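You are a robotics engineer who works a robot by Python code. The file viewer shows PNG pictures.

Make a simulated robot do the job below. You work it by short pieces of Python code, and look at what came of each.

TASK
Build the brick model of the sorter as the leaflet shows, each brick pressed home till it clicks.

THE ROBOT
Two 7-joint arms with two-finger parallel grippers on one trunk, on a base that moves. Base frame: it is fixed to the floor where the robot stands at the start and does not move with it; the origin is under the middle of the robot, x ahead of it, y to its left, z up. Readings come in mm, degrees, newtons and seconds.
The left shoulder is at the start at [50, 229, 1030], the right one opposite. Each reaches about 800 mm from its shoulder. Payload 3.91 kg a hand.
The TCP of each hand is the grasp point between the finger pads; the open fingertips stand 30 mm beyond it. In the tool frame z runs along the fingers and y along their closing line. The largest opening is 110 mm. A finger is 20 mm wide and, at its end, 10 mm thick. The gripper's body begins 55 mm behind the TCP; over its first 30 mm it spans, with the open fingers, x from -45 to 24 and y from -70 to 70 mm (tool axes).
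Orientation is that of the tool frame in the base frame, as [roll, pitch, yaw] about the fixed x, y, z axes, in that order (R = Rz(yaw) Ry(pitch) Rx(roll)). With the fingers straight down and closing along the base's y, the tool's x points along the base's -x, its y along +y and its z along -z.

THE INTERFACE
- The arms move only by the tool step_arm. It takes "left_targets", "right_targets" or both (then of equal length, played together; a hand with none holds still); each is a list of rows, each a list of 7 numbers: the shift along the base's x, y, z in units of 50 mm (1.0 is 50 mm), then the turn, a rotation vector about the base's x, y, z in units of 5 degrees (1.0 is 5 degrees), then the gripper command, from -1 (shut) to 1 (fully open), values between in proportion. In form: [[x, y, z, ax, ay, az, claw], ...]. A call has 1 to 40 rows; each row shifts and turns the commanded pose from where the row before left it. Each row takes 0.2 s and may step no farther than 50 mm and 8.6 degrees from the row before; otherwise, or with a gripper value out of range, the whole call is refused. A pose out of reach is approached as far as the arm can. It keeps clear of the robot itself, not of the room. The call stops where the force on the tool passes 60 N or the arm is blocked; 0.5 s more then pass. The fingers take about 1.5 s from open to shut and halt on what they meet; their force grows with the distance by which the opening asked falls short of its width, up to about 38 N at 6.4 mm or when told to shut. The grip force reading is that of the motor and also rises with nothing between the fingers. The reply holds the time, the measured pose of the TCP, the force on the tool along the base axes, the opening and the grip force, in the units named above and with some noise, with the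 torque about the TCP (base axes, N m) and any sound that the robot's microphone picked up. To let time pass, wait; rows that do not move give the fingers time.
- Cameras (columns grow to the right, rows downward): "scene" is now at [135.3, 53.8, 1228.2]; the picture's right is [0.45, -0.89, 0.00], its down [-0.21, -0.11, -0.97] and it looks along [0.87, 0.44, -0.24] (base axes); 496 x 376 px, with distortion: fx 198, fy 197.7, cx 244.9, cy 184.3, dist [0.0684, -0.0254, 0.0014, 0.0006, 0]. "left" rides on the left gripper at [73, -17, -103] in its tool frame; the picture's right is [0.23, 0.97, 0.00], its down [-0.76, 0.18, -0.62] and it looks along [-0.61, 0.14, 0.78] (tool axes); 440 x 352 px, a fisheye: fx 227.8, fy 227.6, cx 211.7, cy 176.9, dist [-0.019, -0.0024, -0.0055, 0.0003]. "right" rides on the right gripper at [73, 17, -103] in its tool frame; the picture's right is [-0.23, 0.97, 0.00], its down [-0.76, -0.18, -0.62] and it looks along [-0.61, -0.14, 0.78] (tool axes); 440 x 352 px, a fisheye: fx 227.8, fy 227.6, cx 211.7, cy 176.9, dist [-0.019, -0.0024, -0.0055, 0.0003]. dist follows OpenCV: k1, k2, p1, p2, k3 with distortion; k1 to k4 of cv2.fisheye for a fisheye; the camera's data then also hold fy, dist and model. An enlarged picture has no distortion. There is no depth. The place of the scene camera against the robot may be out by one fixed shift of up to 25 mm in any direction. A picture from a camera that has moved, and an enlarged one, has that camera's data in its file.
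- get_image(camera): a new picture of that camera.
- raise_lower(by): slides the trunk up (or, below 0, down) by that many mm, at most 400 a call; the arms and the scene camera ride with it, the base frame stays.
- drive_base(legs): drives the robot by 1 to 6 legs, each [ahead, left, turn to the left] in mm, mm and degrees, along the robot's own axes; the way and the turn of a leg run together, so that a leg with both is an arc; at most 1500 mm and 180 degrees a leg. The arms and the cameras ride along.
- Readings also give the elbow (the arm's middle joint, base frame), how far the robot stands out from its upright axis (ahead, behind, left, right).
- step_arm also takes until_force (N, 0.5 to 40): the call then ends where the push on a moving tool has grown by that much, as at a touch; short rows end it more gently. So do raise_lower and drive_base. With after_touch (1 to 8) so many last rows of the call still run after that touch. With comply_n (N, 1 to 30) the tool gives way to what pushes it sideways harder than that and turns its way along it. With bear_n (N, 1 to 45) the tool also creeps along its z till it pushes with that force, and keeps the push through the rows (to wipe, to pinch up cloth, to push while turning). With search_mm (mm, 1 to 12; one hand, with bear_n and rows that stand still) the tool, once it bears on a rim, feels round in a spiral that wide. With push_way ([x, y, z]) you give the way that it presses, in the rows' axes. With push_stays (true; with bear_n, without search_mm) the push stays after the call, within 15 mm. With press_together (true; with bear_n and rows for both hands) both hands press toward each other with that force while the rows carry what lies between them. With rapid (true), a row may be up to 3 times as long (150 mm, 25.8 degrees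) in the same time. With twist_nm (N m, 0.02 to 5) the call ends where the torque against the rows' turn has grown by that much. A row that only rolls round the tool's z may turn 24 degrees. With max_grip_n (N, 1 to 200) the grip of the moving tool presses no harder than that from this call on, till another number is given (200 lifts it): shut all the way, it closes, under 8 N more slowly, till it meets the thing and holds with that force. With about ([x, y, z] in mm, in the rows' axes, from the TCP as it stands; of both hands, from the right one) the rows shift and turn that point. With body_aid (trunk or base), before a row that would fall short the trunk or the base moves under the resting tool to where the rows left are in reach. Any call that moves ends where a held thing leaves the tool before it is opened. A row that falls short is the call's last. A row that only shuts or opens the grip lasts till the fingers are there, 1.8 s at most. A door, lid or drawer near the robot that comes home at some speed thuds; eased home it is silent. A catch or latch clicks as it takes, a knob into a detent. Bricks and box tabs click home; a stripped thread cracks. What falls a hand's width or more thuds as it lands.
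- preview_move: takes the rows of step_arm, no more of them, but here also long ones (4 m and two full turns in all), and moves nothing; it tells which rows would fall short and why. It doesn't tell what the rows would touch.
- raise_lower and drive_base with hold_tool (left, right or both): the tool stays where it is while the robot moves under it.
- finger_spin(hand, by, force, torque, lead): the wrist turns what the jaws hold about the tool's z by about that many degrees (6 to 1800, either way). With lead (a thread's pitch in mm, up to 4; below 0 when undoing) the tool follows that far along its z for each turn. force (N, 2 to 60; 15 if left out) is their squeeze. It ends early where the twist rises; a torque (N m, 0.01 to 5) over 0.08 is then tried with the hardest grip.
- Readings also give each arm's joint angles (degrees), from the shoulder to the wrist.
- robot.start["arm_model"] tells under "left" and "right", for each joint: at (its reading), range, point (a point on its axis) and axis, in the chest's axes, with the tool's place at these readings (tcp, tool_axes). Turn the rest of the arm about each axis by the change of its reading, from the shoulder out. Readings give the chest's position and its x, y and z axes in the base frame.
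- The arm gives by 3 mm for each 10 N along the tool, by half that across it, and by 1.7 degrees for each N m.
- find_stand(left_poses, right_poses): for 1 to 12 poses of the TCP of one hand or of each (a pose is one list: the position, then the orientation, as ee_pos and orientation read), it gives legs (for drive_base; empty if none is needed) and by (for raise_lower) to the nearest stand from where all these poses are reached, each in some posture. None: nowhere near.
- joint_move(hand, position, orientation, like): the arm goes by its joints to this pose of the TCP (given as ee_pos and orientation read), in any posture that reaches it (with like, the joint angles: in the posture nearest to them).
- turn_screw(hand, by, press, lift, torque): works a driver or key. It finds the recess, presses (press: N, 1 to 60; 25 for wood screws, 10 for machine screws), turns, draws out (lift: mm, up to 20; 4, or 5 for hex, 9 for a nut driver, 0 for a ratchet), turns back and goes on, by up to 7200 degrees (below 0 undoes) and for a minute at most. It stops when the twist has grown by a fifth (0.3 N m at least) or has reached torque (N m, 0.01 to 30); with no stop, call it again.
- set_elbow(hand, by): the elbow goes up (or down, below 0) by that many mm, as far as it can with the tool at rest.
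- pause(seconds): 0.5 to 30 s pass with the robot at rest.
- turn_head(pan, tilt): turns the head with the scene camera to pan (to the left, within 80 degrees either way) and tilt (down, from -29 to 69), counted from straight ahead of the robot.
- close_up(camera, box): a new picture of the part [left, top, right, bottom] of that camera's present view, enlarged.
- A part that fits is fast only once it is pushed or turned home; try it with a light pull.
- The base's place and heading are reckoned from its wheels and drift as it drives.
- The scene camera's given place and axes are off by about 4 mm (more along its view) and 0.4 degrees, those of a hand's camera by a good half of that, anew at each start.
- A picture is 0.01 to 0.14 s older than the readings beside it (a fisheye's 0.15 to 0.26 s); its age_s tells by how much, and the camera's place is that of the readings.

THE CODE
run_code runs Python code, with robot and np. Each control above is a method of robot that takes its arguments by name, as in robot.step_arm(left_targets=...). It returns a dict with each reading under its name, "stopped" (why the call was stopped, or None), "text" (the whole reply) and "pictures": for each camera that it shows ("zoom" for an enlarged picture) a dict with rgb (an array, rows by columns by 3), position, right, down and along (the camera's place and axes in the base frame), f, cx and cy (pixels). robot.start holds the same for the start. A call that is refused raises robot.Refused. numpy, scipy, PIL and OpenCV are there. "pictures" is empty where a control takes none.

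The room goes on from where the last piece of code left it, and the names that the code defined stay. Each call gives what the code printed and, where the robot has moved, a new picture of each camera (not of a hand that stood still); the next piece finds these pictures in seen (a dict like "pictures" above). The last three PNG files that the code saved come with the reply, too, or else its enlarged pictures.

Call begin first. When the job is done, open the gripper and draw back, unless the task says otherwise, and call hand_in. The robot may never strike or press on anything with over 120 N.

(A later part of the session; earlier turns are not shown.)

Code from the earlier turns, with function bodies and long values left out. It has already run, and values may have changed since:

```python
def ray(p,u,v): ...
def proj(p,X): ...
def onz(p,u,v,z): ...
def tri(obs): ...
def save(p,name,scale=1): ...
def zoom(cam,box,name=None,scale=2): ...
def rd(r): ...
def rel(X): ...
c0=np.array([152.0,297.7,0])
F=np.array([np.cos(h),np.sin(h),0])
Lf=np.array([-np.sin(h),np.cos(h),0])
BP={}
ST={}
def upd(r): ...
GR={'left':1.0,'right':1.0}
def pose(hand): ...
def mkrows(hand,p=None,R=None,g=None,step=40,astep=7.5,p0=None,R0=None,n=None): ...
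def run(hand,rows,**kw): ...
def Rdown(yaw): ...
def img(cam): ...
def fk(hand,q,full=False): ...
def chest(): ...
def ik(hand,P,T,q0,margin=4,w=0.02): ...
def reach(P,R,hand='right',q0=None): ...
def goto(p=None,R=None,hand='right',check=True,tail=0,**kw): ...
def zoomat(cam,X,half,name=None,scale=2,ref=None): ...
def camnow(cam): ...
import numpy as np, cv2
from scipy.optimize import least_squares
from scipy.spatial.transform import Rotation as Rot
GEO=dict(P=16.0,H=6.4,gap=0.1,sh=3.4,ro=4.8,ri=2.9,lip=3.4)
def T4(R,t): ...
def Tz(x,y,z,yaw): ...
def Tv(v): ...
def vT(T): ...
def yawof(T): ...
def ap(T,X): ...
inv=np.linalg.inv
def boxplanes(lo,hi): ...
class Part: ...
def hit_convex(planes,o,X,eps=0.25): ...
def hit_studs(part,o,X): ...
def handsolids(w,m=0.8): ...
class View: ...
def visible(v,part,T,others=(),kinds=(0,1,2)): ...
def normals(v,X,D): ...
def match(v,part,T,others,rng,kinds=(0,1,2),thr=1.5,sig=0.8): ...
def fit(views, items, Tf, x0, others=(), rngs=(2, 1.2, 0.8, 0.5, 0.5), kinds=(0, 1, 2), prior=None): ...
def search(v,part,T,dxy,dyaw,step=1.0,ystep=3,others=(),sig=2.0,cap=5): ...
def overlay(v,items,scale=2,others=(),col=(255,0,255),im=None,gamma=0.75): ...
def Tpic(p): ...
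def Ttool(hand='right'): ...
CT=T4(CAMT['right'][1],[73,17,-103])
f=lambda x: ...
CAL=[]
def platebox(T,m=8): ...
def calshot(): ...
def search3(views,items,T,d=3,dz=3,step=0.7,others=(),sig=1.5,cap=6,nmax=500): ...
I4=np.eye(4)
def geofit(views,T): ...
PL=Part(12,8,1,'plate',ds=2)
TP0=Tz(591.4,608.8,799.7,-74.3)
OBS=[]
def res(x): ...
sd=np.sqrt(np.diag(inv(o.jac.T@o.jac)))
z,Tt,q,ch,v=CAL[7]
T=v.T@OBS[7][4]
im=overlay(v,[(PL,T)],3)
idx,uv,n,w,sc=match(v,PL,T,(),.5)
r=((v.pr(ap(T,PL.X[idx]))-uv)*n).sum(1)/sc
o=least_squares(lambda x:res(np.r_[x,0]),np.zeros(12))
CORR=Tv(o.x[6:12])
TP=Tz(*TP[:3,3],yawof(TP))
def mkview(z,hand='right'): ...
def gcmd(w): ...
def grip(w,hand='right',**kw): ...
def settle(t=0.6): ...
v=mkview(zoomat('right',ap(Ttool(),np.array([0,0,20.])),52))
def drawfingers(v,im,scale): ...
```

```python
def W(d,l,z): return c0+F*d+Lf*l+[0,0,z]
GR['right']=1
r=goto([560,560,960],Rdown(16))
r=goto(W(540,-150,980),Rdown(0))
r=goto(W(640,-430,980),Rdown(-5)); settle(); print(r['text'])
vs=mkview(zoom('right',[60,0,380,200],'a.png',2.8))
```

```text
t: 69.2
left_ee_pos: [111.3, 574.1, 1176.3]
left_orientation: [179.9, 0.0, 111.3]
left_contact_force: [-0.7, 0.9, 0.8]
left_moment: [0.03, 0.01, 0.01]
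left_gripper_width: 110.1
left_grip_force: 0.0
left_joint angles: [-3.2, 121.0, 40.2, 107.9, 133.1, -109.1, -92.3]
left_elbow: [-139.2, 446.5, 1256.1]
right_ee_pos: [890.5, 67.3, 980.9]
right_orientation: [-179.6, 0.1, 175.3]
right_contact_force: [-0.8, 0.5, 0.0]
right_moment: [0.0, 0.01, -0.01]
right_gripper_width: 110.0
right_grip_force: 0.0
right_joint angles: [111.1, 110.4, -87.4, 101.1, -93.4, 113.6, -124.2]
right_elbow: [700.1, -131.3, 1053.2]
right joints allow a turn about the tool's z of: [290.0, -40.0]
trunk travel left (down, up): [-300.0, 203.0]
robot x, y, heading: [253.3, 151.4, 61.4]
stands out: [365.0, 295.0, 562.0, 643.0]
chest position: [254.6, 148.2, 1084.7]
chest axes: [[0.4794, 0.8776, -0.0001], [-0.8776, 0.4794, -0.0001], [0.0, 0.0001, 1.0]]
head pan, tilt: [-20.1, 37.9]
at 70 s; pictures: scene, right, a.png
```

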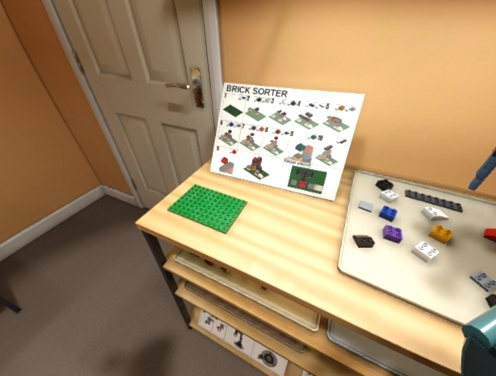

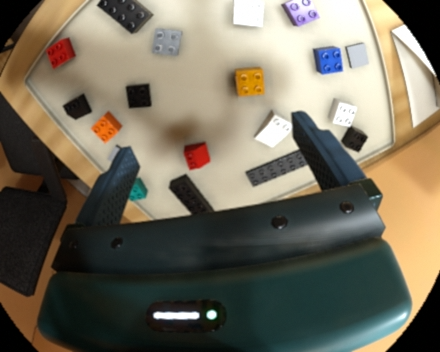

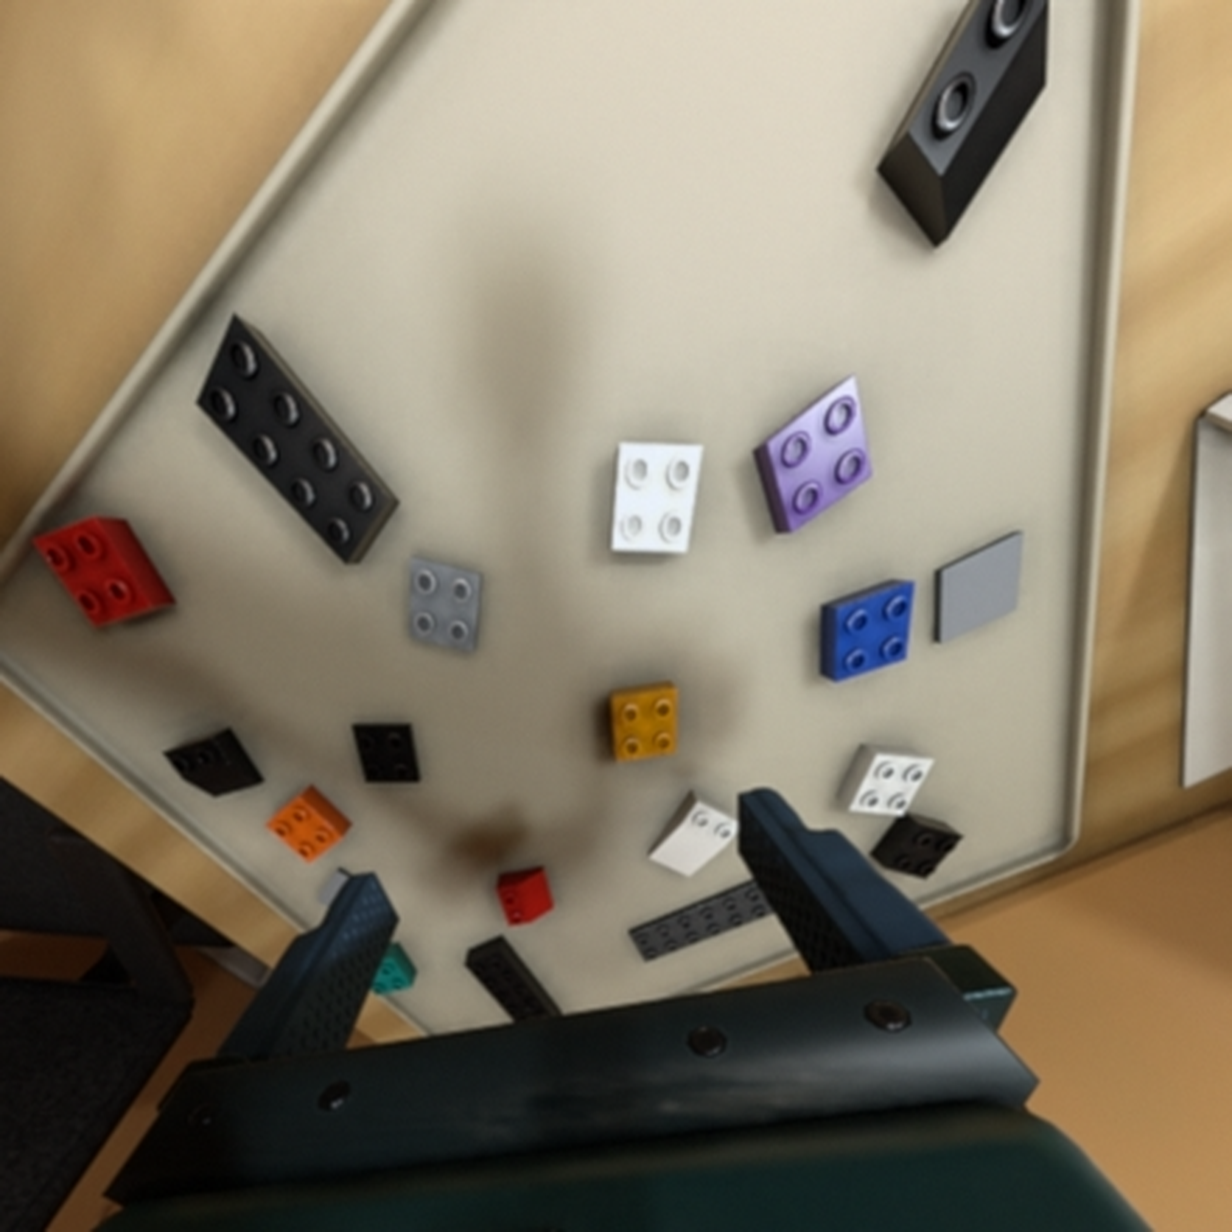

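```python
SPEC=dict(black22=(2,2,3,'brick'),whiteA=(2,2,3,'brick'),whiteB=(2,2,3,'brick'),plate28=(8,2,1,'plate'),wslope=(3,2,3,'slope'),tileA=(2,2,1,'tile'),tileB=(2,2,1,'tile'),blue=(2,2,3,'brick'),purple=(2,2,3,'brick'),yellow=(2,2,3,'brick'),bslopeA=(2,2,3,'slope'),bslopeB=(2,2,3,'slope'),rslope=(2,2,3,'slope'),black26=(6,2,3,'brick'),dgray=(2,2,3,'brick'),teal=(2,2,3,'brick'),orange=(2,2,3,'brick'),bplate=(2,2,1,'plate'),gplate=(2,2,1,'plate'),black24=(4,2,3,'brick'),red=(2,2,3,'brick'))
PART={n:Part(*s) for n,s in SPEC.items()}
ZF=802.
def shot(X,rad,cam='right'):
    ref=camnow(cam); d=np.linalg.norm(np.array(X)-ref['position'])
    half=max(36.7,ref['f']*rad/d)
    return mkview(zoomat(cam,X,half,ref=ref))
def radius(p): return np.hypot(p.a,p.b)+8
TR={}; VW={}
def find(n,X,dxy=7):
    p=PART[n]; v=shot(np.r_[X[:2],ZF+p.h/2],radius(p)+6)
    dy=180 if p.kind=='slope' else 45 if p.nx==2 else 90
    s,T=search(v,p,Tz(X[0],X[1],ZF,0),dxy,dy,step=1.4,ystep=3,sig=3.0,cap=3)
    x,info=fit([v],[(p,I4)],lambda x:T@Tz(*x),np.zeros(4),rngs=(2,1.5,1,.7,.5),prior=lambda x:x[2:3]*.05)
    TR[n]=T@Tz(*x); VW[n]=v; print(n,round(s,2),TR[n][:3,3],round(yawof(TR[n]),1),info)
def sheet(ims,name,cols=4,sz=330):
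    ims=[cv2.resize(i,(sz,sz),interpolation=cv2.INTER_AREA) for i in ims]; ims+=[np.zeros((sz,sz,3),np.uint8)]*((-len(ims))%cols)
    save(np.vstack([np.hstack(ims[i:i+cols]) for i in range(0,len(ims),cols)]),name)
clk=dict(whiteB=(657,497),purple=(820,452),blue=(873,631),tileA=(980,587),yellow=(646,724),gplate=(444,603),black24=(286,432),red=(88,570),bplate=(385,753),bslopeB=(207,762),orange=(303,828),rslope=(524,900),whiteA=(892,785),black22=(925,848),wslope=(700,835))
for n,(u,v_) in clk.items():
    p=PART[n]; find(n,vs.onz(u/2.8,v_/2.8,ZF+p.h*(.75 if p.kind=='slope' else 1)))
sheet([overlay(VW[n],[(PART[n],TR[n])],1) for n in clk],'a.png')
```

```text
whiteB 2.41 [814.05 131.96 804.84] -19.2 {'n': 248, 'inl': 0.89, 'med': 0.079}
purple 2.56 [822.2  195.28 802.98] 15.2 {'n': 250, 'inl': 0.84, 'med': 0.124}
blue 2.7 [890.16 218.94 803.78] 0.4 {'n': 253, 'inl': 0.94, 'med': 0.063}
tileA 2.58 [891.51 269.02 806.2 ] 7.9 {'n': 92, 'inl': 0.68, 'med': 0.097}
yellow 2.69 [897.97 111.83 803.09] -9.5 {'n': 245, 'inl': 0.97, 'med': 0.068}
gplate 2.2 [820.17  33.37 804.73] -29.7 {'n': 219, 'inl': 0.9, 'med': 0.063}
black24 2.51 [758.23   3.48 803.8 ] 24.2 {'n': 376, 'inl': 0.88, 'med': 0.06}
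red 2.15 [ 764.25 -102.34  805.92] 0.9 {'n': 223, 'inl': 0.31, 'med': 0.526}
bplate 2.49 [872.47 -28.41 803.92] -17.7 {'n': 231, 'inl': 0.96, 'med': 0.051}
bslopeB 2.27 [ 848.45 -124.11  801.08] -3.2 {'n': 152, 'inl': 0.67, 'med': 0.092}
orange 2.71 [894.24 -92.86 803.35] 16.3 {'n': 234, 'inl': 0.85, 'med': 0.077}
rslope 2.63 [986.08  12.82 799.49] 84.4 {'n': 162, 'inl': 0.77, 'med': 0.09}
whiteA 2.39 [968.42 232.83 806.21] -23.2 {'n': 243, 'inl': 0.92, 'med': 0.07}
black22 2.49 [1021.39  257.88  803.2 ] -32.9 {'n': 210, 'inl': 0.88, 'med': 0.078}
wslope 2.14 [973.71 126.69 805.58] -43.8 {'n': 147, 'inl': 0.9, 'med': 0.046}
at 70 s; pictures: a.png
```

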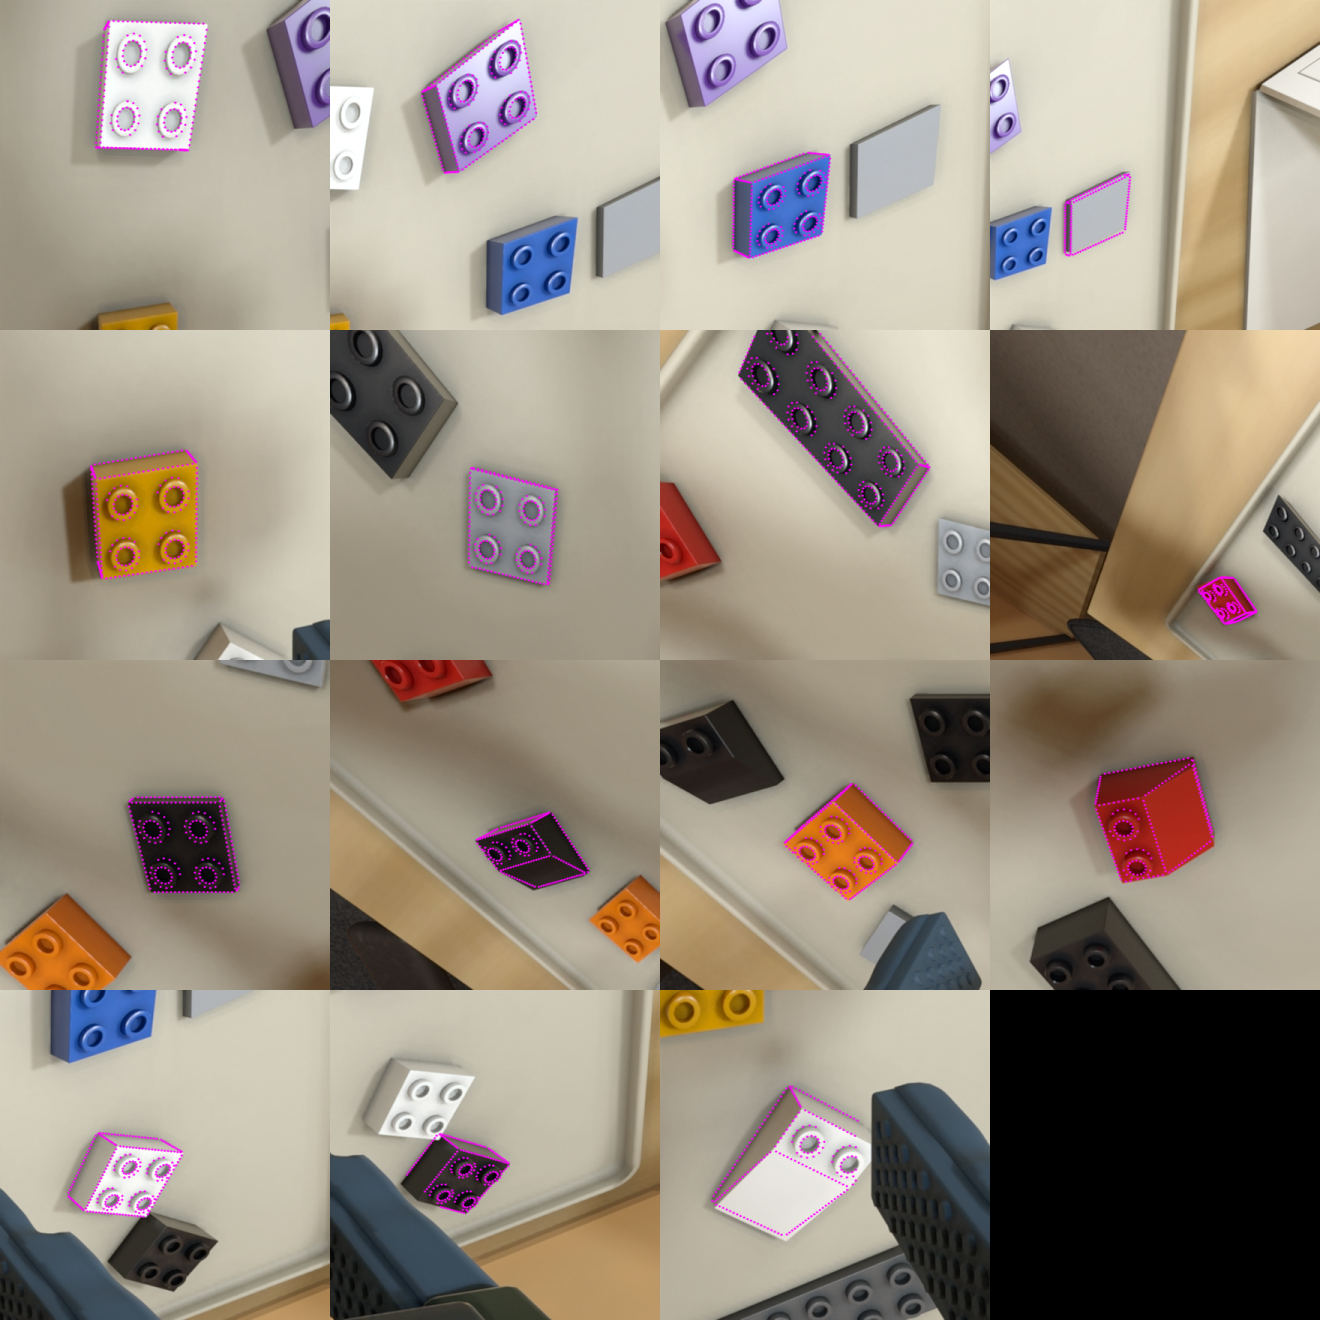

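```python
ZF=803.7
for u,v_ in [(1230,797),(1100,845),(950,910),(1185,785),(1200,420)]: print('wall/leaf',rel(vs.onz(u/2.8,v_/2.8,799.6)))
for u,v_ in [(1075,850),(1130,50),(900,910),(700,975),(390,30),(5,570),(5,660),(420,1025)]: print('rim',rel(vs.onz(u/2.8,v_/2.8,810)))
r=goto(W(690,-540,950),Rdown(-15)); settle()
vs2=mkview(zoom('right',[80,10,360,210],'a.png',2.5))
off=TR['yellow'][:3,3]-BP['yellow']
for n in ('plate28','black26','dgray','teal','tileB','rslope'): find(n,BP[n]+off,9)
sheet([overlay(VW[n],[(PART[n],TR[n])],1) for n in ('plate28','black26','dgray','teal','tileB','rslope')],'b.png',3,440)
```

```text
wall/leaf [ 906.7  -117.55  799.6 ]
wall/leaf [ 902.21 -181.77  799.6 ]
wall/leaf [ 905.5  -269.48  799.6 ]
wall/leaf [ 881.77 -140.76  799.6 ]
wall/leaf [ 691.48 -152.14  799.6 ]
rim [ 885.82 -202.15  810.  ]
rim [ 579.23 -186.7   810.  ]
rim [ 874.08 -302.33  810.  ]
rim [ 853.88 -442.64  810.  ]
rim [ 454.   -362.47  810.  ]
rim [ 441.68 -599.67  810.  ]
rim [ 456.48 -641.47  810.  ]
rim [ 773.78 -665.9   810.  ]
plate28 2.31 [1041.74  139.04  803.79] -79.2 {'n': 504, 'inl': 0.36, 'med': 0.4}
black26 2.39 [1064.33  -20.12  803.51] 10.5 {'n': 556, 'inl': 0.91, 'med': 0.055}
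dgray 2.91 [1123.3   -86.78  803.73] 8.0 {'n': 41, 'inl': 1.0, 'med': 0.019}
teal 2.39 [1013.13 -106.15  804.09] -1.3 {'n': 253, 'inl': 0.93, 'med': 0.076}
tileB 2.67 [ 950.15 -100.97  803.43] 31.1 {'n': 127, 'inl': 0.98, 'med': 0.078}
rslope 2.59 [982.37  17.29 805.64] 84.6 {'n': 173, 'inl': 0.84, 'med': 0.109}
at 72 s; pictures: scene, right, a.png, b.png
```

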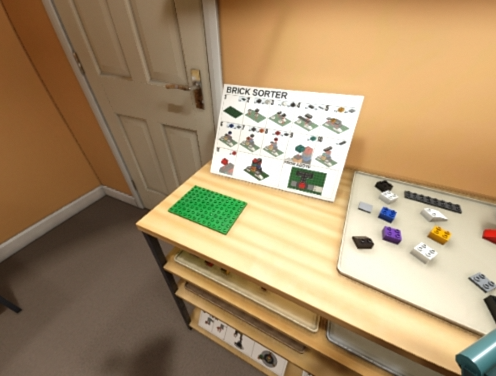

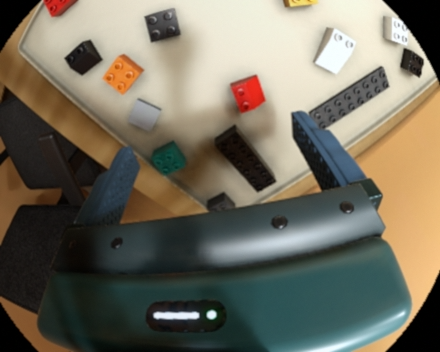

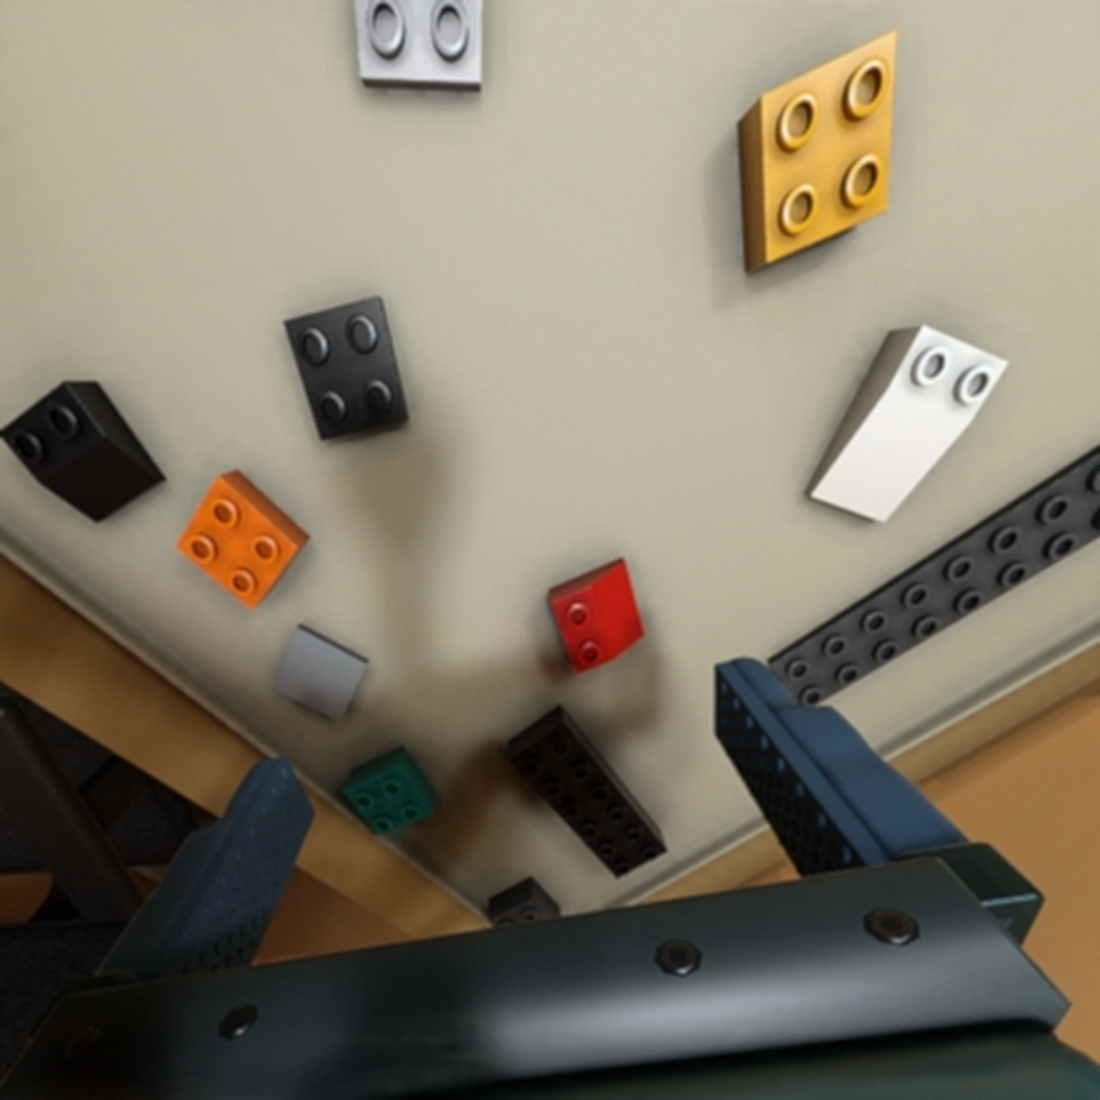

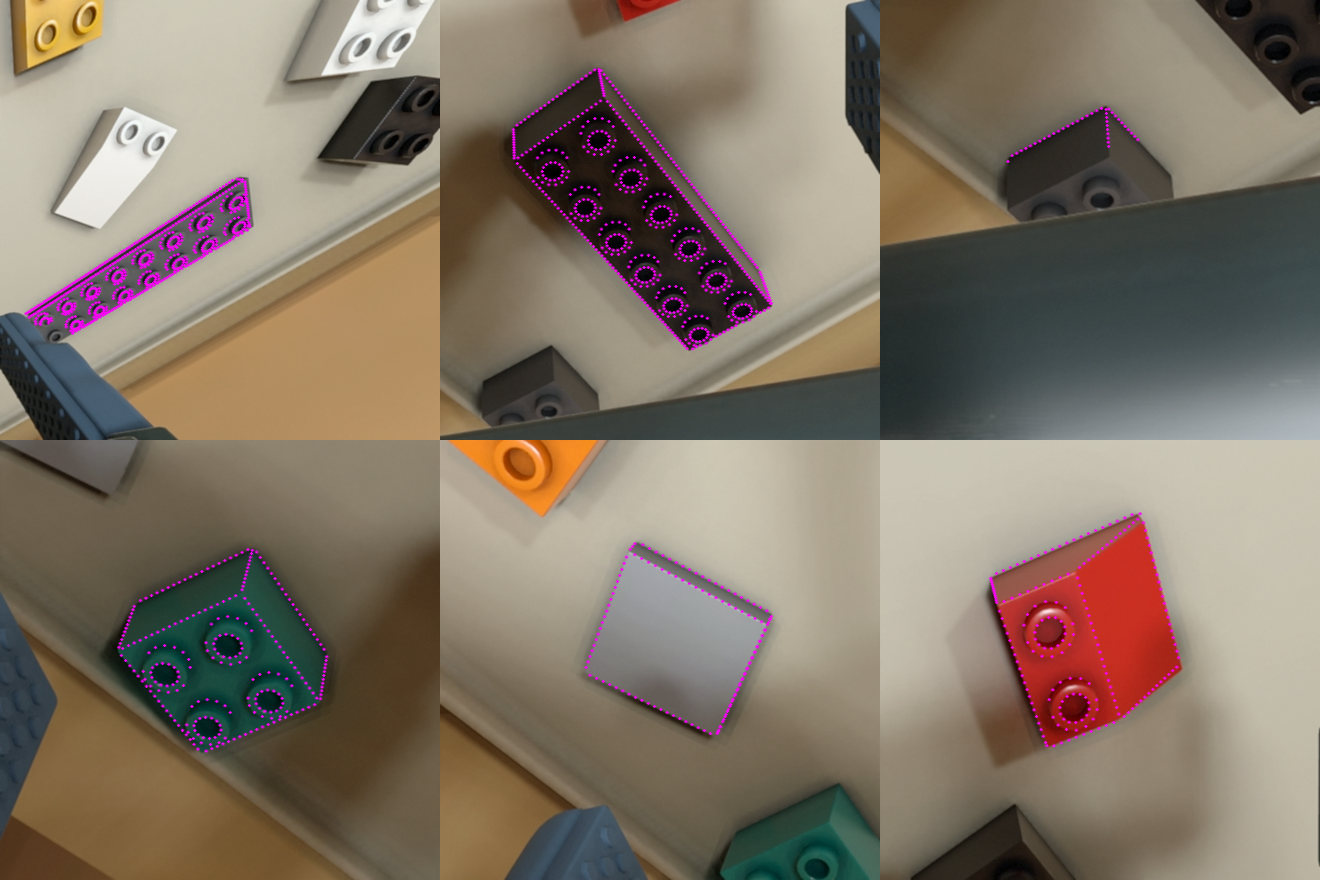

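```python
TR['bslopeA']=Tz(*(BP['bslopeA']+off)[:2],ZF,0)
def toolyaw(T=None):
    T=Ttool() if T is None else T; return np.rad2deg(np.arctan2(-T[1,0],-T[0,0]))
def wrap(a,c=0): return (a-c+180)%360-180+c
YAWC=-110.   # tool yaw is kept within YAWC +-180
def path(wps,hand='right',g=None,step=45,**kw):
    # wps: [(pos,yaw)], tool straight down
    p0,R0=pose(hand); y0=wrap(toolyaw(),YAWC); rows=[]
    for p,y in wps:
        p=np.array(p,float); y=y0 if y is None else y
        n=int(max(1,np.ceil(np.linalg.norm(p-p0)/step),np.ceil(abs(y-y0)/7.5)))
        for i in range(1,n+1):
            R1=Rdown(y0+(y-y0)*i/n); rv=np.rad2deg((R1*R0.inv()).as_rotvec()); R0=R1
            rows.append([*map(float,(p-p0)/n/50),*map(float,rv/5),float(GR[hand] if g is None else g)])
        p0=p;y0=y
    for i in range(0,len(rows),40):
        rr=rows[i:i+40]
        t=robot.preview_move(**{hand+'_targets':rr})['text']
        if 'every row is in reach' not in t: raise RuntimeError('NOT MOVED: '+t)
        r=run(hand,rr,**kw)
        if r['stopped']: raise RuntimeError(r['text'])
    return r
def shift(d,rv=(0,0,0),n=None,step=8,hand='right',**kw):
    d=np.array(d,float); rv=np.array(rv,float)
    n=n or int(max(1,np.ceil(np.linalg.norm(d)/step),np.ceil(np.linalg.norm(rv)/4)))
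    return run(hand,[[*map(float,d/n/50),*map(float,rv/n/5),float(GR[hand])]]*n,**kw)
def brief(r=None):
    return {k.replace('right_',''):ST[k] for k in('right_ee_pos','right_orientation','right_contact_force','right_moment','right_gripper_width','right_grip_force')}
def tipz(n): return 1.3 if PART[n].hp==1 else 7.0
def graspT(n,T,yaw,dx=0):
    p=ap(T,np.array([dx,0,tipz(n)+30.])); k=round((yaw-yawof(T))/90); return p,yawof(T)+90*k
def look(n,zprior=.3,srch=True):
    p=PART[n]; v=shot(ap(TR[n],np.array([0,0,p.h/2])),radius(p)+3); T=TR[n].copy(); T[2,3]=ZF
    oth=[(PART[k],TR[k]) for k in TR if k!=n and np.linalg.norm(TR[k][:2,3]-T[:2,3])<90]
    if srch:
        s,T=search(v,p,T,4,4,step=.8,ystep=2,others=oth,sig=2.5,cap=4)
        s,T=search3([v],[(p,I4)],T,1.5,2.5,step=.5,others=oth)
    x,info=fit([v],[(p,I4)],lambda x:T@Tz(*x),np.zeros(4),others=oth,rngs=(1.2,1,.7,.5,.4),prior=lambda x:(T[2,3]+x[2:3]-ZF)*zprior)
    TR[n]=T@Tz(*x); VW[n]=v; print('look',n,TR[n][:3,3],round(yawof(TR[n]),1),info); return v
def align(n,yaw,dx=0,up=0):
    # offset from the tool (as the picture has it) to the grasp
    v=VW[n]; p,y=graspT(n,TR[n],yaw,dx); d=p+[0,0,up]-v.Ttool[:3,3]
    rv=np.rad2deg((Rdown(y)*Rot.from_matrix(v.Ttool[:3,:3]).inv()).as_rotvec()); return d,rv
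n='whiteB'; p,y=graspT(n,TR[n],-19); GR['right']=gcmd(46)
path([(p+[0,0,100],y),(p+[0,0,32],y)]); settle()
v=look(n); print(align(n,y,up=32)); save(drawfingers(v,overlay(v,[(PART[n],TR[n])],2),2),'a.png'); print(ST['text'])
```

```text
look whiteB [812.42 134.71 803.45] -19.3 {'n': 255, 'inl': 0.95, 'med': 0.069}
(array([-0.11,  0.94, -0.48]), array([-0.02,  0.21, -0.06]))
t: 74.3
left_ee_pos: [111.5, 574.1, 1177.1]
left_orientation: [180.0, -0.1, 111.3]
left_contact_force: [0.7, 0.3, -0.8]
left_mean force: [0.21, 0.06, -0.12]
left_moment: [-0.02, 0.02, -0.02]
left_gripper_width: 110.1
left_grip_force: 0.1
left_joint angles: [-3.1, 122.1, 40.7, 106.2, 133.8, -110.0, -92.9]
left_elbow: [-136.8, 444.8, 1251.8]
right_ee_pos: [813.4, 132.0, 875.3]
right_orientation: [-180.0, 0.2, 160.6]
right_contact_force: [-0.1, 0.7, -0.5]
right_mean force: [0.29, 0.21, -0.35]
right_moment: [-0.02, -0.02, -0.02]
right_gripper_width: 45.5
right_grip_force: 0.0
right_joint angles: [88.7, 111.4, -91.4, 120.4, -91.1, 87.7, -90.3]
right_elbow: [696.3, -142.1, 1079.4]
trunk travel left (down, up): [-296.0, 207.0]
robot x, y, heading: [253.3, 151.3, 61.4]
stands out: [365.0, 295.0, 558.0, 577.0]
chest position: [254.8, 148.7, 1076.3]
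chest axes: [[0.4794, 0.8776, 0.0], [-0.8776, 0.4794, 0.0], [0.0, 0.0, 1.0]]
head pan, tilt: [-20.1, 37.9]
at 74 s; pictures: scene, right, a.png
```

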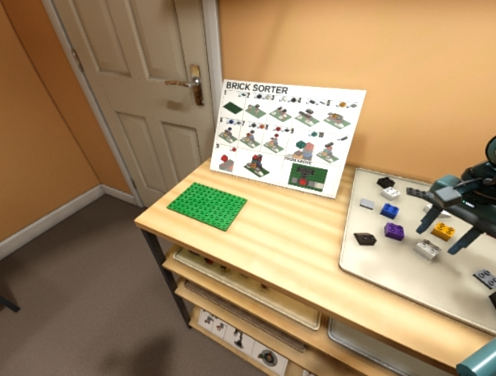

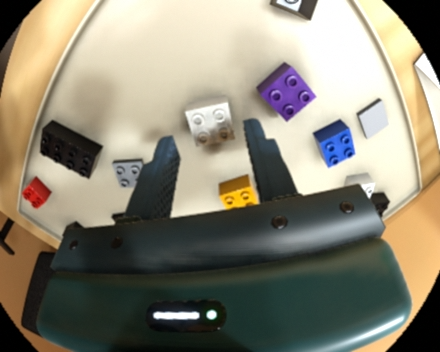

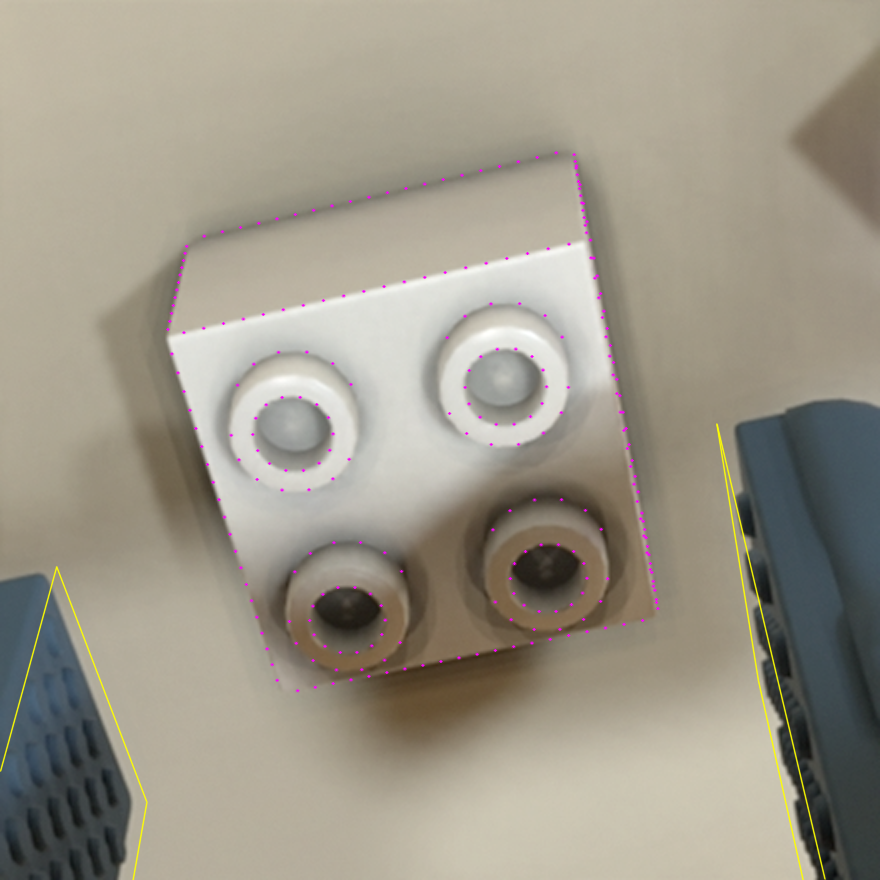

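```python
d,rv=align(n,y); r=shift(d,rv,until_force=6); settle()
v=look(n); d,rv=align(n,y); print(d,rv,brief())
if np.linalg.norm(d)>.7: shift(d,rv)
r=grip(0); settle(); print(brief())
shift([0,0,40],step=15); settle(); print(brief())
HB={}
def inhand(n,T0,v=None,srch=True,rngs=(1.2,1,.7,.5,.4)):
    # pose of the held brick in the tool frame
    p=PART[n]; v=v or shot(ap(Ttool()@T0,np.array([0,0,p.h/2])),radius(p)+2)
    T=v.Ttool@T0
    if srch: s,T=search3([v],[(p,I4)],T,2,2,step=.5)
    x,info=fit([v],[(p,I4)],lambda x:T@Tv(x),np.zeros(6),rngs=rngs,prior=lambda x:x[3:5]*.3)
    H=inv(v.Ttool)@T@Tv(x); return H,v,info
def nomhand(n,yaw,dx=0):
    p,y=graspT(n,TR[n],yaw,dx); return inv(T4(Rdown(y),p))@TR[n]
H0=nomhand(n,y); H,v,info=inhand(n,H0); HB[n]=H; print(vT(inv(H0)@H),info)
save(drawfingers(v,overlay(v,[(PART[n],v.Ttool@H)],2),2),'a.png')
```

```text
look whiteB [812.83 133.86 804.75] -19.4 {'n': 245, 'inl': 0.96, 'med': 0.064}
[-0.85  1.48  0.45] [ 0.05  0.15 -0.1 ] {'ee_pos': [813.7, 132.3, 841.7], 'orientation': [-180.0, 0.2, 160.6], 'contact_force': [-0.3, 0.0, -0.4], 'moment': [0.0, 0.01, -0.02], 'gripper_width': 45.5, 'grip_force': 0.1}
{'ee_pos': [812.3, 133.7, 841.4], 'orientation': [-179.8, -0.1, 160.6], 'contact_force': [0.0, -0.3, 0.1], 'moment': [-0.02, 0.01, 0.01], 'gripper_width': 30.6, 'grip_force': 38.2}
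{'ee_pos': [812.8, 133.2, 883.7], 'orientation': [-179.8, -0.1, 160.6], 'contact_force': [1.0, -0.3, 0.2], 'moment': [0.01, 0.01, 0.02], 'gripper_width': 30.6, 'grip_force': 38.2}
[ 0.99  0.42  0.29  0.07 -0.73 -0.22] {'n': 191, 'inl': 0.91, 'med': 0.065}
at 80 s; pictures: scene, right, a.png
```

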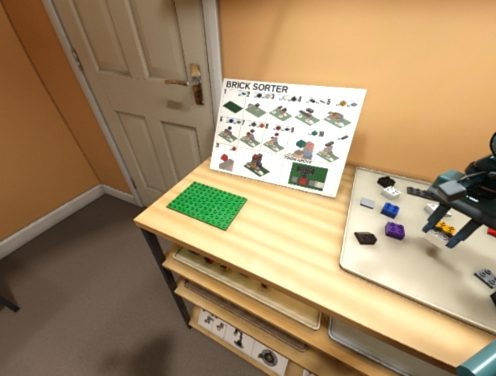

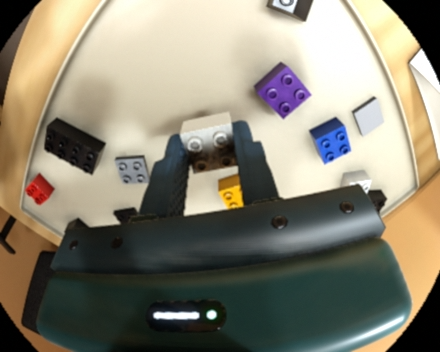

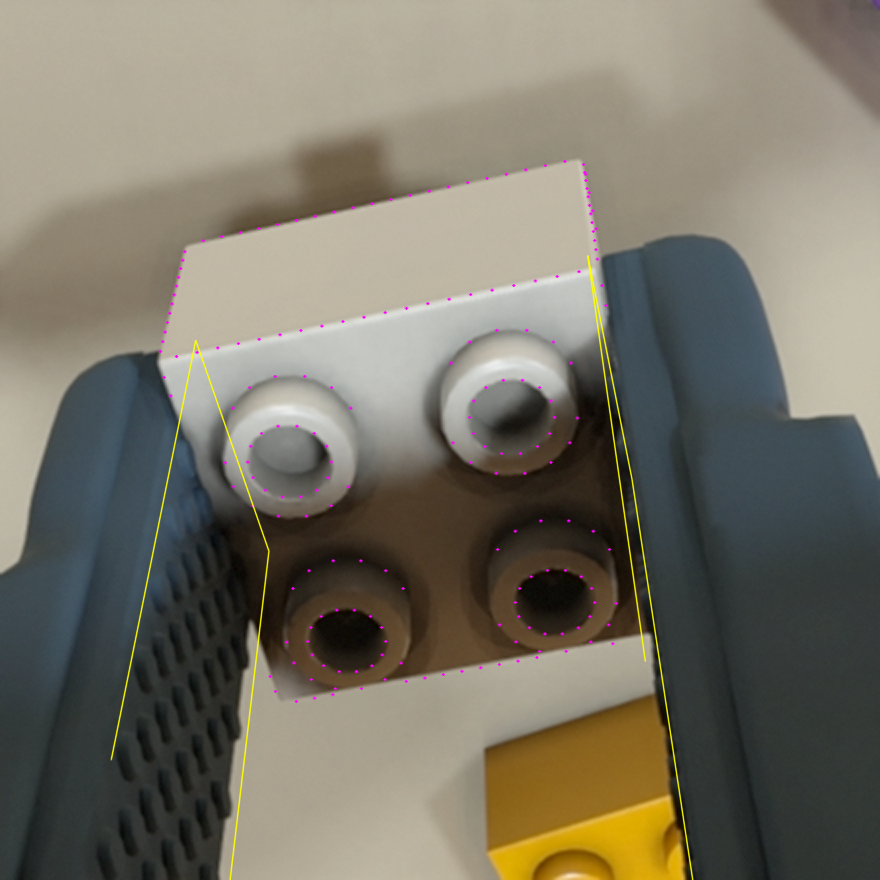

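```python
def tg(x,y,l,yaw=0): return Tz(x,y,6.4*(l+1),yaw)
TGT=dict(whiteA=tg(-64,-32,0),whiteB=tg(32,-32,0),black22=tg(-16,32,0),wslope=tg(72,-32,0),bslopeA=tg(-48,32,0,180),bslopeB=tg(16,32,0,0),
 black24=tg(-16,32,3),plate28=tg(-16,-32,3),yellow=tg(-16,-32,4),tileA=tg(-64,-32,4),tileB=tg(32,-32,4),blue=tg(-16,32,6),gplate=tg(-16,-32,7),
 dgray=tg(-16,32,9),orange=tg(-16,-32,8),red=tg(-16,32,12),bplate=tg(-16,-32,11),teal=tg(-16,-32,12),black26=tg(-16,0,15,90),rslope=tg(-16,-32,18,-90))
BUILT=[]
def group(): return [(PL,I4)]+[(PART[k],TGT[k]) for k in BUILT]
def setsym(n,tyaw):
    # turn the target by the part's symmetry so that the tool ends near tyaw
    p=PART[n]; sym=[0] if p.kind=='slope' else [0,90,180,270] if p.nx==2 else [0,180]
    TGT[n]=min((TGT[n]@Tz(0,0,0,a) for a in sym),key=lambda T:abs(wrap(toolyaw(TP@T@inv(HB[n]))-tyaw)))
def placepose(n,up):
    T=TP@TGT[n]@inv(HB[n]); return T[:3,3]+[0,0,up],wrap(toolyaw(T),YAWC)
def fitplate(vs_,others=(),srch=True,d=2.8):
    global TP
    T=TP
    if srch: s,T=search3(vs_,group(),TP,d,d,others=others)
    x,info=fit(vs_,group(),lambda x:T@Tv(x),np.zeros(6),others=others,rngs=(.8,.6,.5,.4),prior=lambda x:x[3:5]*2)
    T=T@Tv(x); TP=Tz(*T[:3,3],yawof(T)); return T,info
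def measure(n,show=True,srch=True,d=2.8,rad=55):
    H,v1,i1=inhand(n,HB[n],srch=srch); HB[n]=H; Tb=v1.Ttool@H
    X=ap(TP@TGT[n],np.zeros(3))+v1.Ttool[:3,0]*12
    v2=shot(X,max(rad,radius(PART[n])+10)); v2.T=v1.T; v2.Ttool=v1.Ttool
    T,i2=fitplate([v1,v2],[(PART[n],Tb)],srch,d)
    E=inv(T)@Tb; e=E[:3,3]-TGT[n][:3,3]; rv=np.rad2deg(Rot.from_matrix(E[:3,:3]@TGT[n][:3,:3].T).as_rotvec())
    print('off',e,'rot',rv,'| brick',i1['n'],i1['inl'],'plate',i2['n'],i2['inl'],TP[:3,3],round(yawof(TP),2))
    if show:
        G=[(p,T@t) for p,t in group()]
        save(np.hstack([overlay(v,[(PART[n],Tb)],1.5,others=G,col=(0,255,255),im=overlay(v,G,1.5,others=[(PART[n],Tb)])) for v in(v1,v2)]),'a.png')
    return e,rv
def correct(e,rv,up,off=(0,0),tilt=False,**kw):
    R=TP[:3,:3]; d=R@(np.array([off[0],off[1],up])-e); w=-R@(rv*([1,1,1] if tilt else [0,0,1]))
    return shift(d,w,about=[float(a) for a in Ttool()[:3,:3]@HB[CUR][:3,3]],**kw)
CUR=n; del TR[n]
setsym(n,15.6); p,y=placepose(n,14); print(p,y)
p0=pose('right')[0]
path([(np.r_[p0[:2],930],None),(W(560,-200,930),0),(np.r_[p[:2],930],y),(p,y)]); settle()
e,rv=measure(n)
```

```text
[569.46 569.79 856.69] 15.84279525830459
off [ 0.99  0.7  11.91] rot [-0.02  0.24  0.14] | brick 177 0.95 plate 1021 0.96 [591.   610.74 799.84] -74.27
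at 84 s; pictures: scene, right, a.png
```

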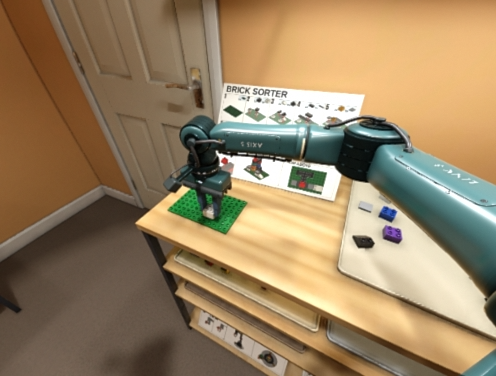

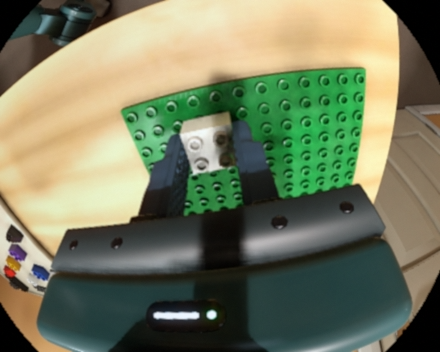

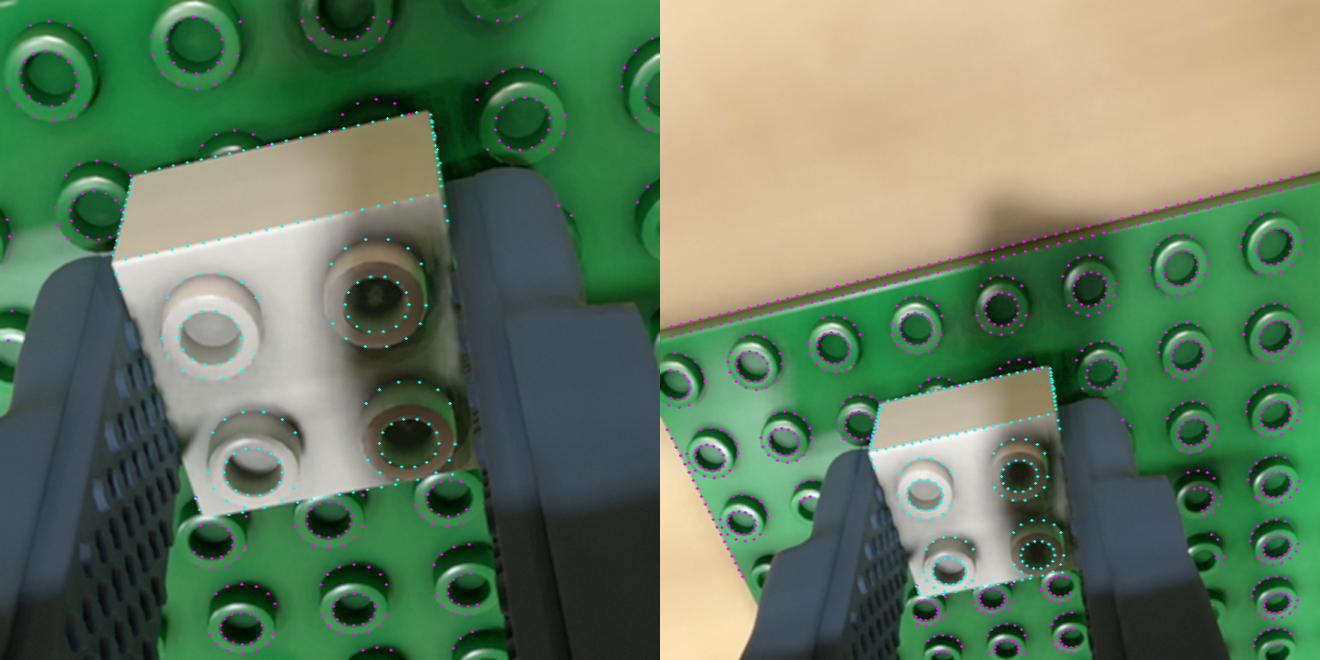

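```python
for i in range(4):
    correct(e,rv,6.5); settle(); e,rv=measure(n); print(ST['right_ee_pos'],ST['right_mean force'])
    if np.hypot(*e[:2])<.25: break
```

```text
off [0.04 0.27 7.37] rot [-0.15  0.22  0.05] | brick 182 0.96 plate 1032 0.96 [592.6  610.27 800.14] -74.37
[568.4, 570.2, 850.6] [0.05, 0.32, 0.19]
off [0.07 0.32 6.33] rot [-0.15  0.25 -0.46] | brick 183 0.96 plate 1016 0.96 [591.08 611.21 799.49] -74.34
[569.7, 569.4, 849.3] [-0.11, -0.2, -0.24]
off [-0.86 -0.2   6.34] rot [-0.17  0.22  0.03] | brick 183 0.96 plate 981 0.97 [591.49 609.89 800.42] -74.35
[570.1, 569.5, 850.6] [-0.32, 0.04, -0.32]
off [-0.82 -0.17  6.31] rot [-0.15  0.21  0.04] | brick 183 0.96 plate 990 0.97 [591.55 609.89 800.44] -74.35
[570.1, 569.5, 850.5] [-0.1, -0.09, 0.18]
at 88 s; pictures: scene, right, a.png
```

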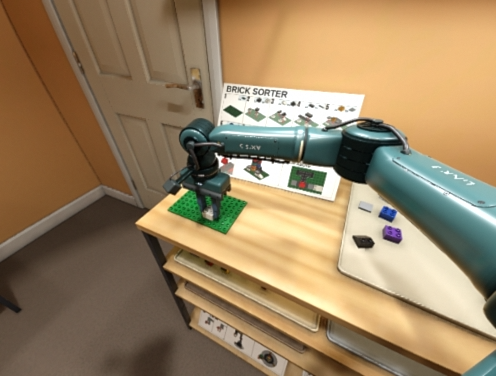

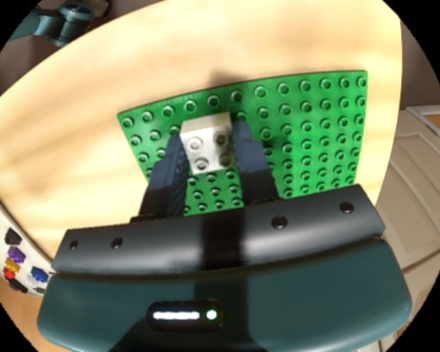

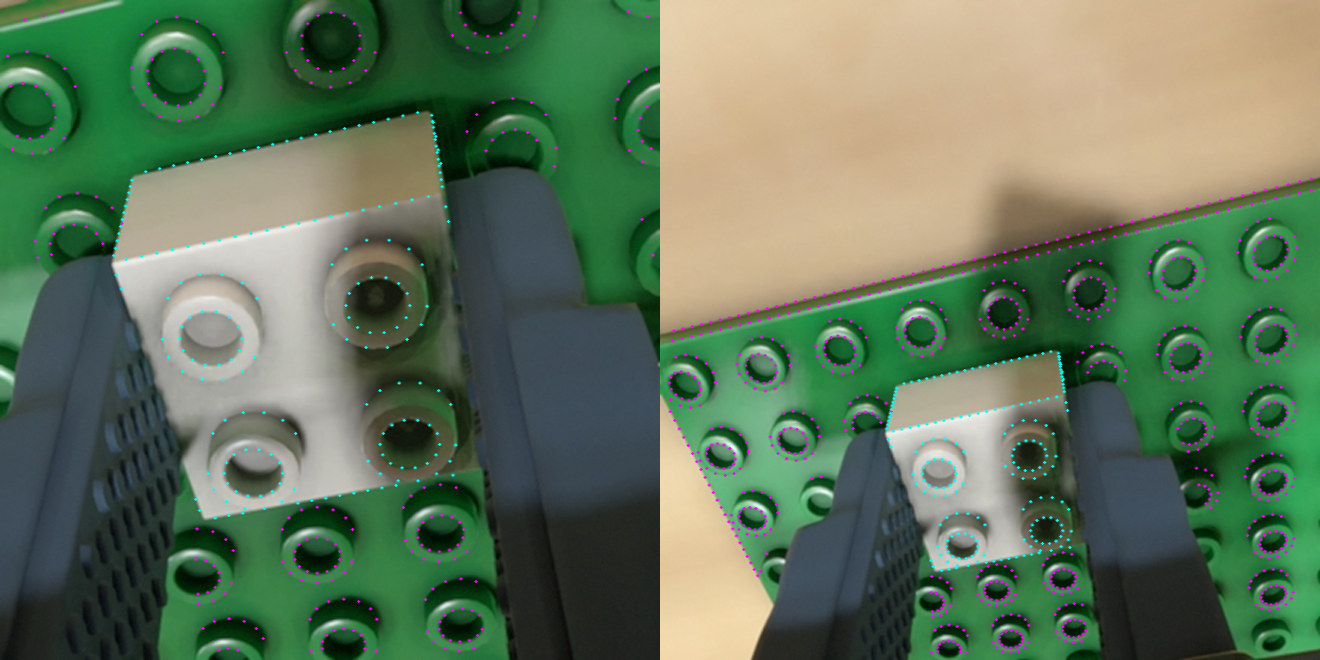

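```python
r=shift([0,0,-8],n=8,until_force=4); print(r['text']); settle(); e,rv=measure(n); print(brief(),ST['right_mean force'])
```

```text
STOPPED: stopped in row 6 (right hand): the force on the tool changed by as much as was asked; the commanded pose now lies on the row's line, as far along as the tool got
t: 89.9
left_ee_pos: [111.4, 574.1, 1177.0]
left_orientation: [179.9, 0.0, 111.3]
left_contact_force: [0.0, -0.3, 0.1]
left_moment: [0.0, 0.01, 0.0]
left_gripper_width: 110.1
left_grip_force: 0.1
left_joint angles: [-3.2, 120.8, 40.2, 108.1, 132.9, -109.0, -92.2]
left_elbow: [-138.9, 446.9, 1253.8]
right_ee_pos: [567.5, 571.1, 848.1]
right_orientation: [-179.9, -0.3, -164.0]
right_contact_force: [0.4, 0.0, 1.4]
right_moment: [-0.03, 0.0, 0.01]
right_gripper_width: 30.6
right_grip_force: 38.1
right_joint angles: [82.7, 20.3, -87.8, 78.2, -96.3, 88.2, -76.8]
right_elbow: [697.7, 299.7, 1051.3]
right joints allow a turn about the tool's z of: [250.0, -90.0]
trunk travel left (down, up): [-307.0, 196.0]
robot x, y, heading: [253.3, 151.3, 61.4]
stands out: [578.0, 295.0, 562.0, 380.0]
chest position: [254.9, 148.5, 1086.9]
chest axes: [[0.4794, 0.8776, 0.0001], [-0.8776, 0.4794, 0.0], [0.0, -0.0001, 1.0]]
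head pan, tilt: [-20.1, 37.9]
stopped in row 6 (right hand): the force on the tool changed by as much as was asked; the commanded pose now lies on the row's line, as far along as the tool got
off [-0.85 -0.17  5.22] rot [-0.17  0.18  0.01] | brick 180 0.97 plate 995 0.96 [590.96 610.42 799.26] -74.39
{'ee_pos': [567.5, 571.1, 848.1], 'orientation': [-179.9, -0.3, -164.0], 'contact_force': [-0.2, 0.1, 0.1], 'moment': [0.01, 0.04, 0.0], 'gripper_width': 30.6, 'grip_force': 38.4} [-0.21, -0.01, 0.36]
at 91 s; pictures: scene, a.png
```

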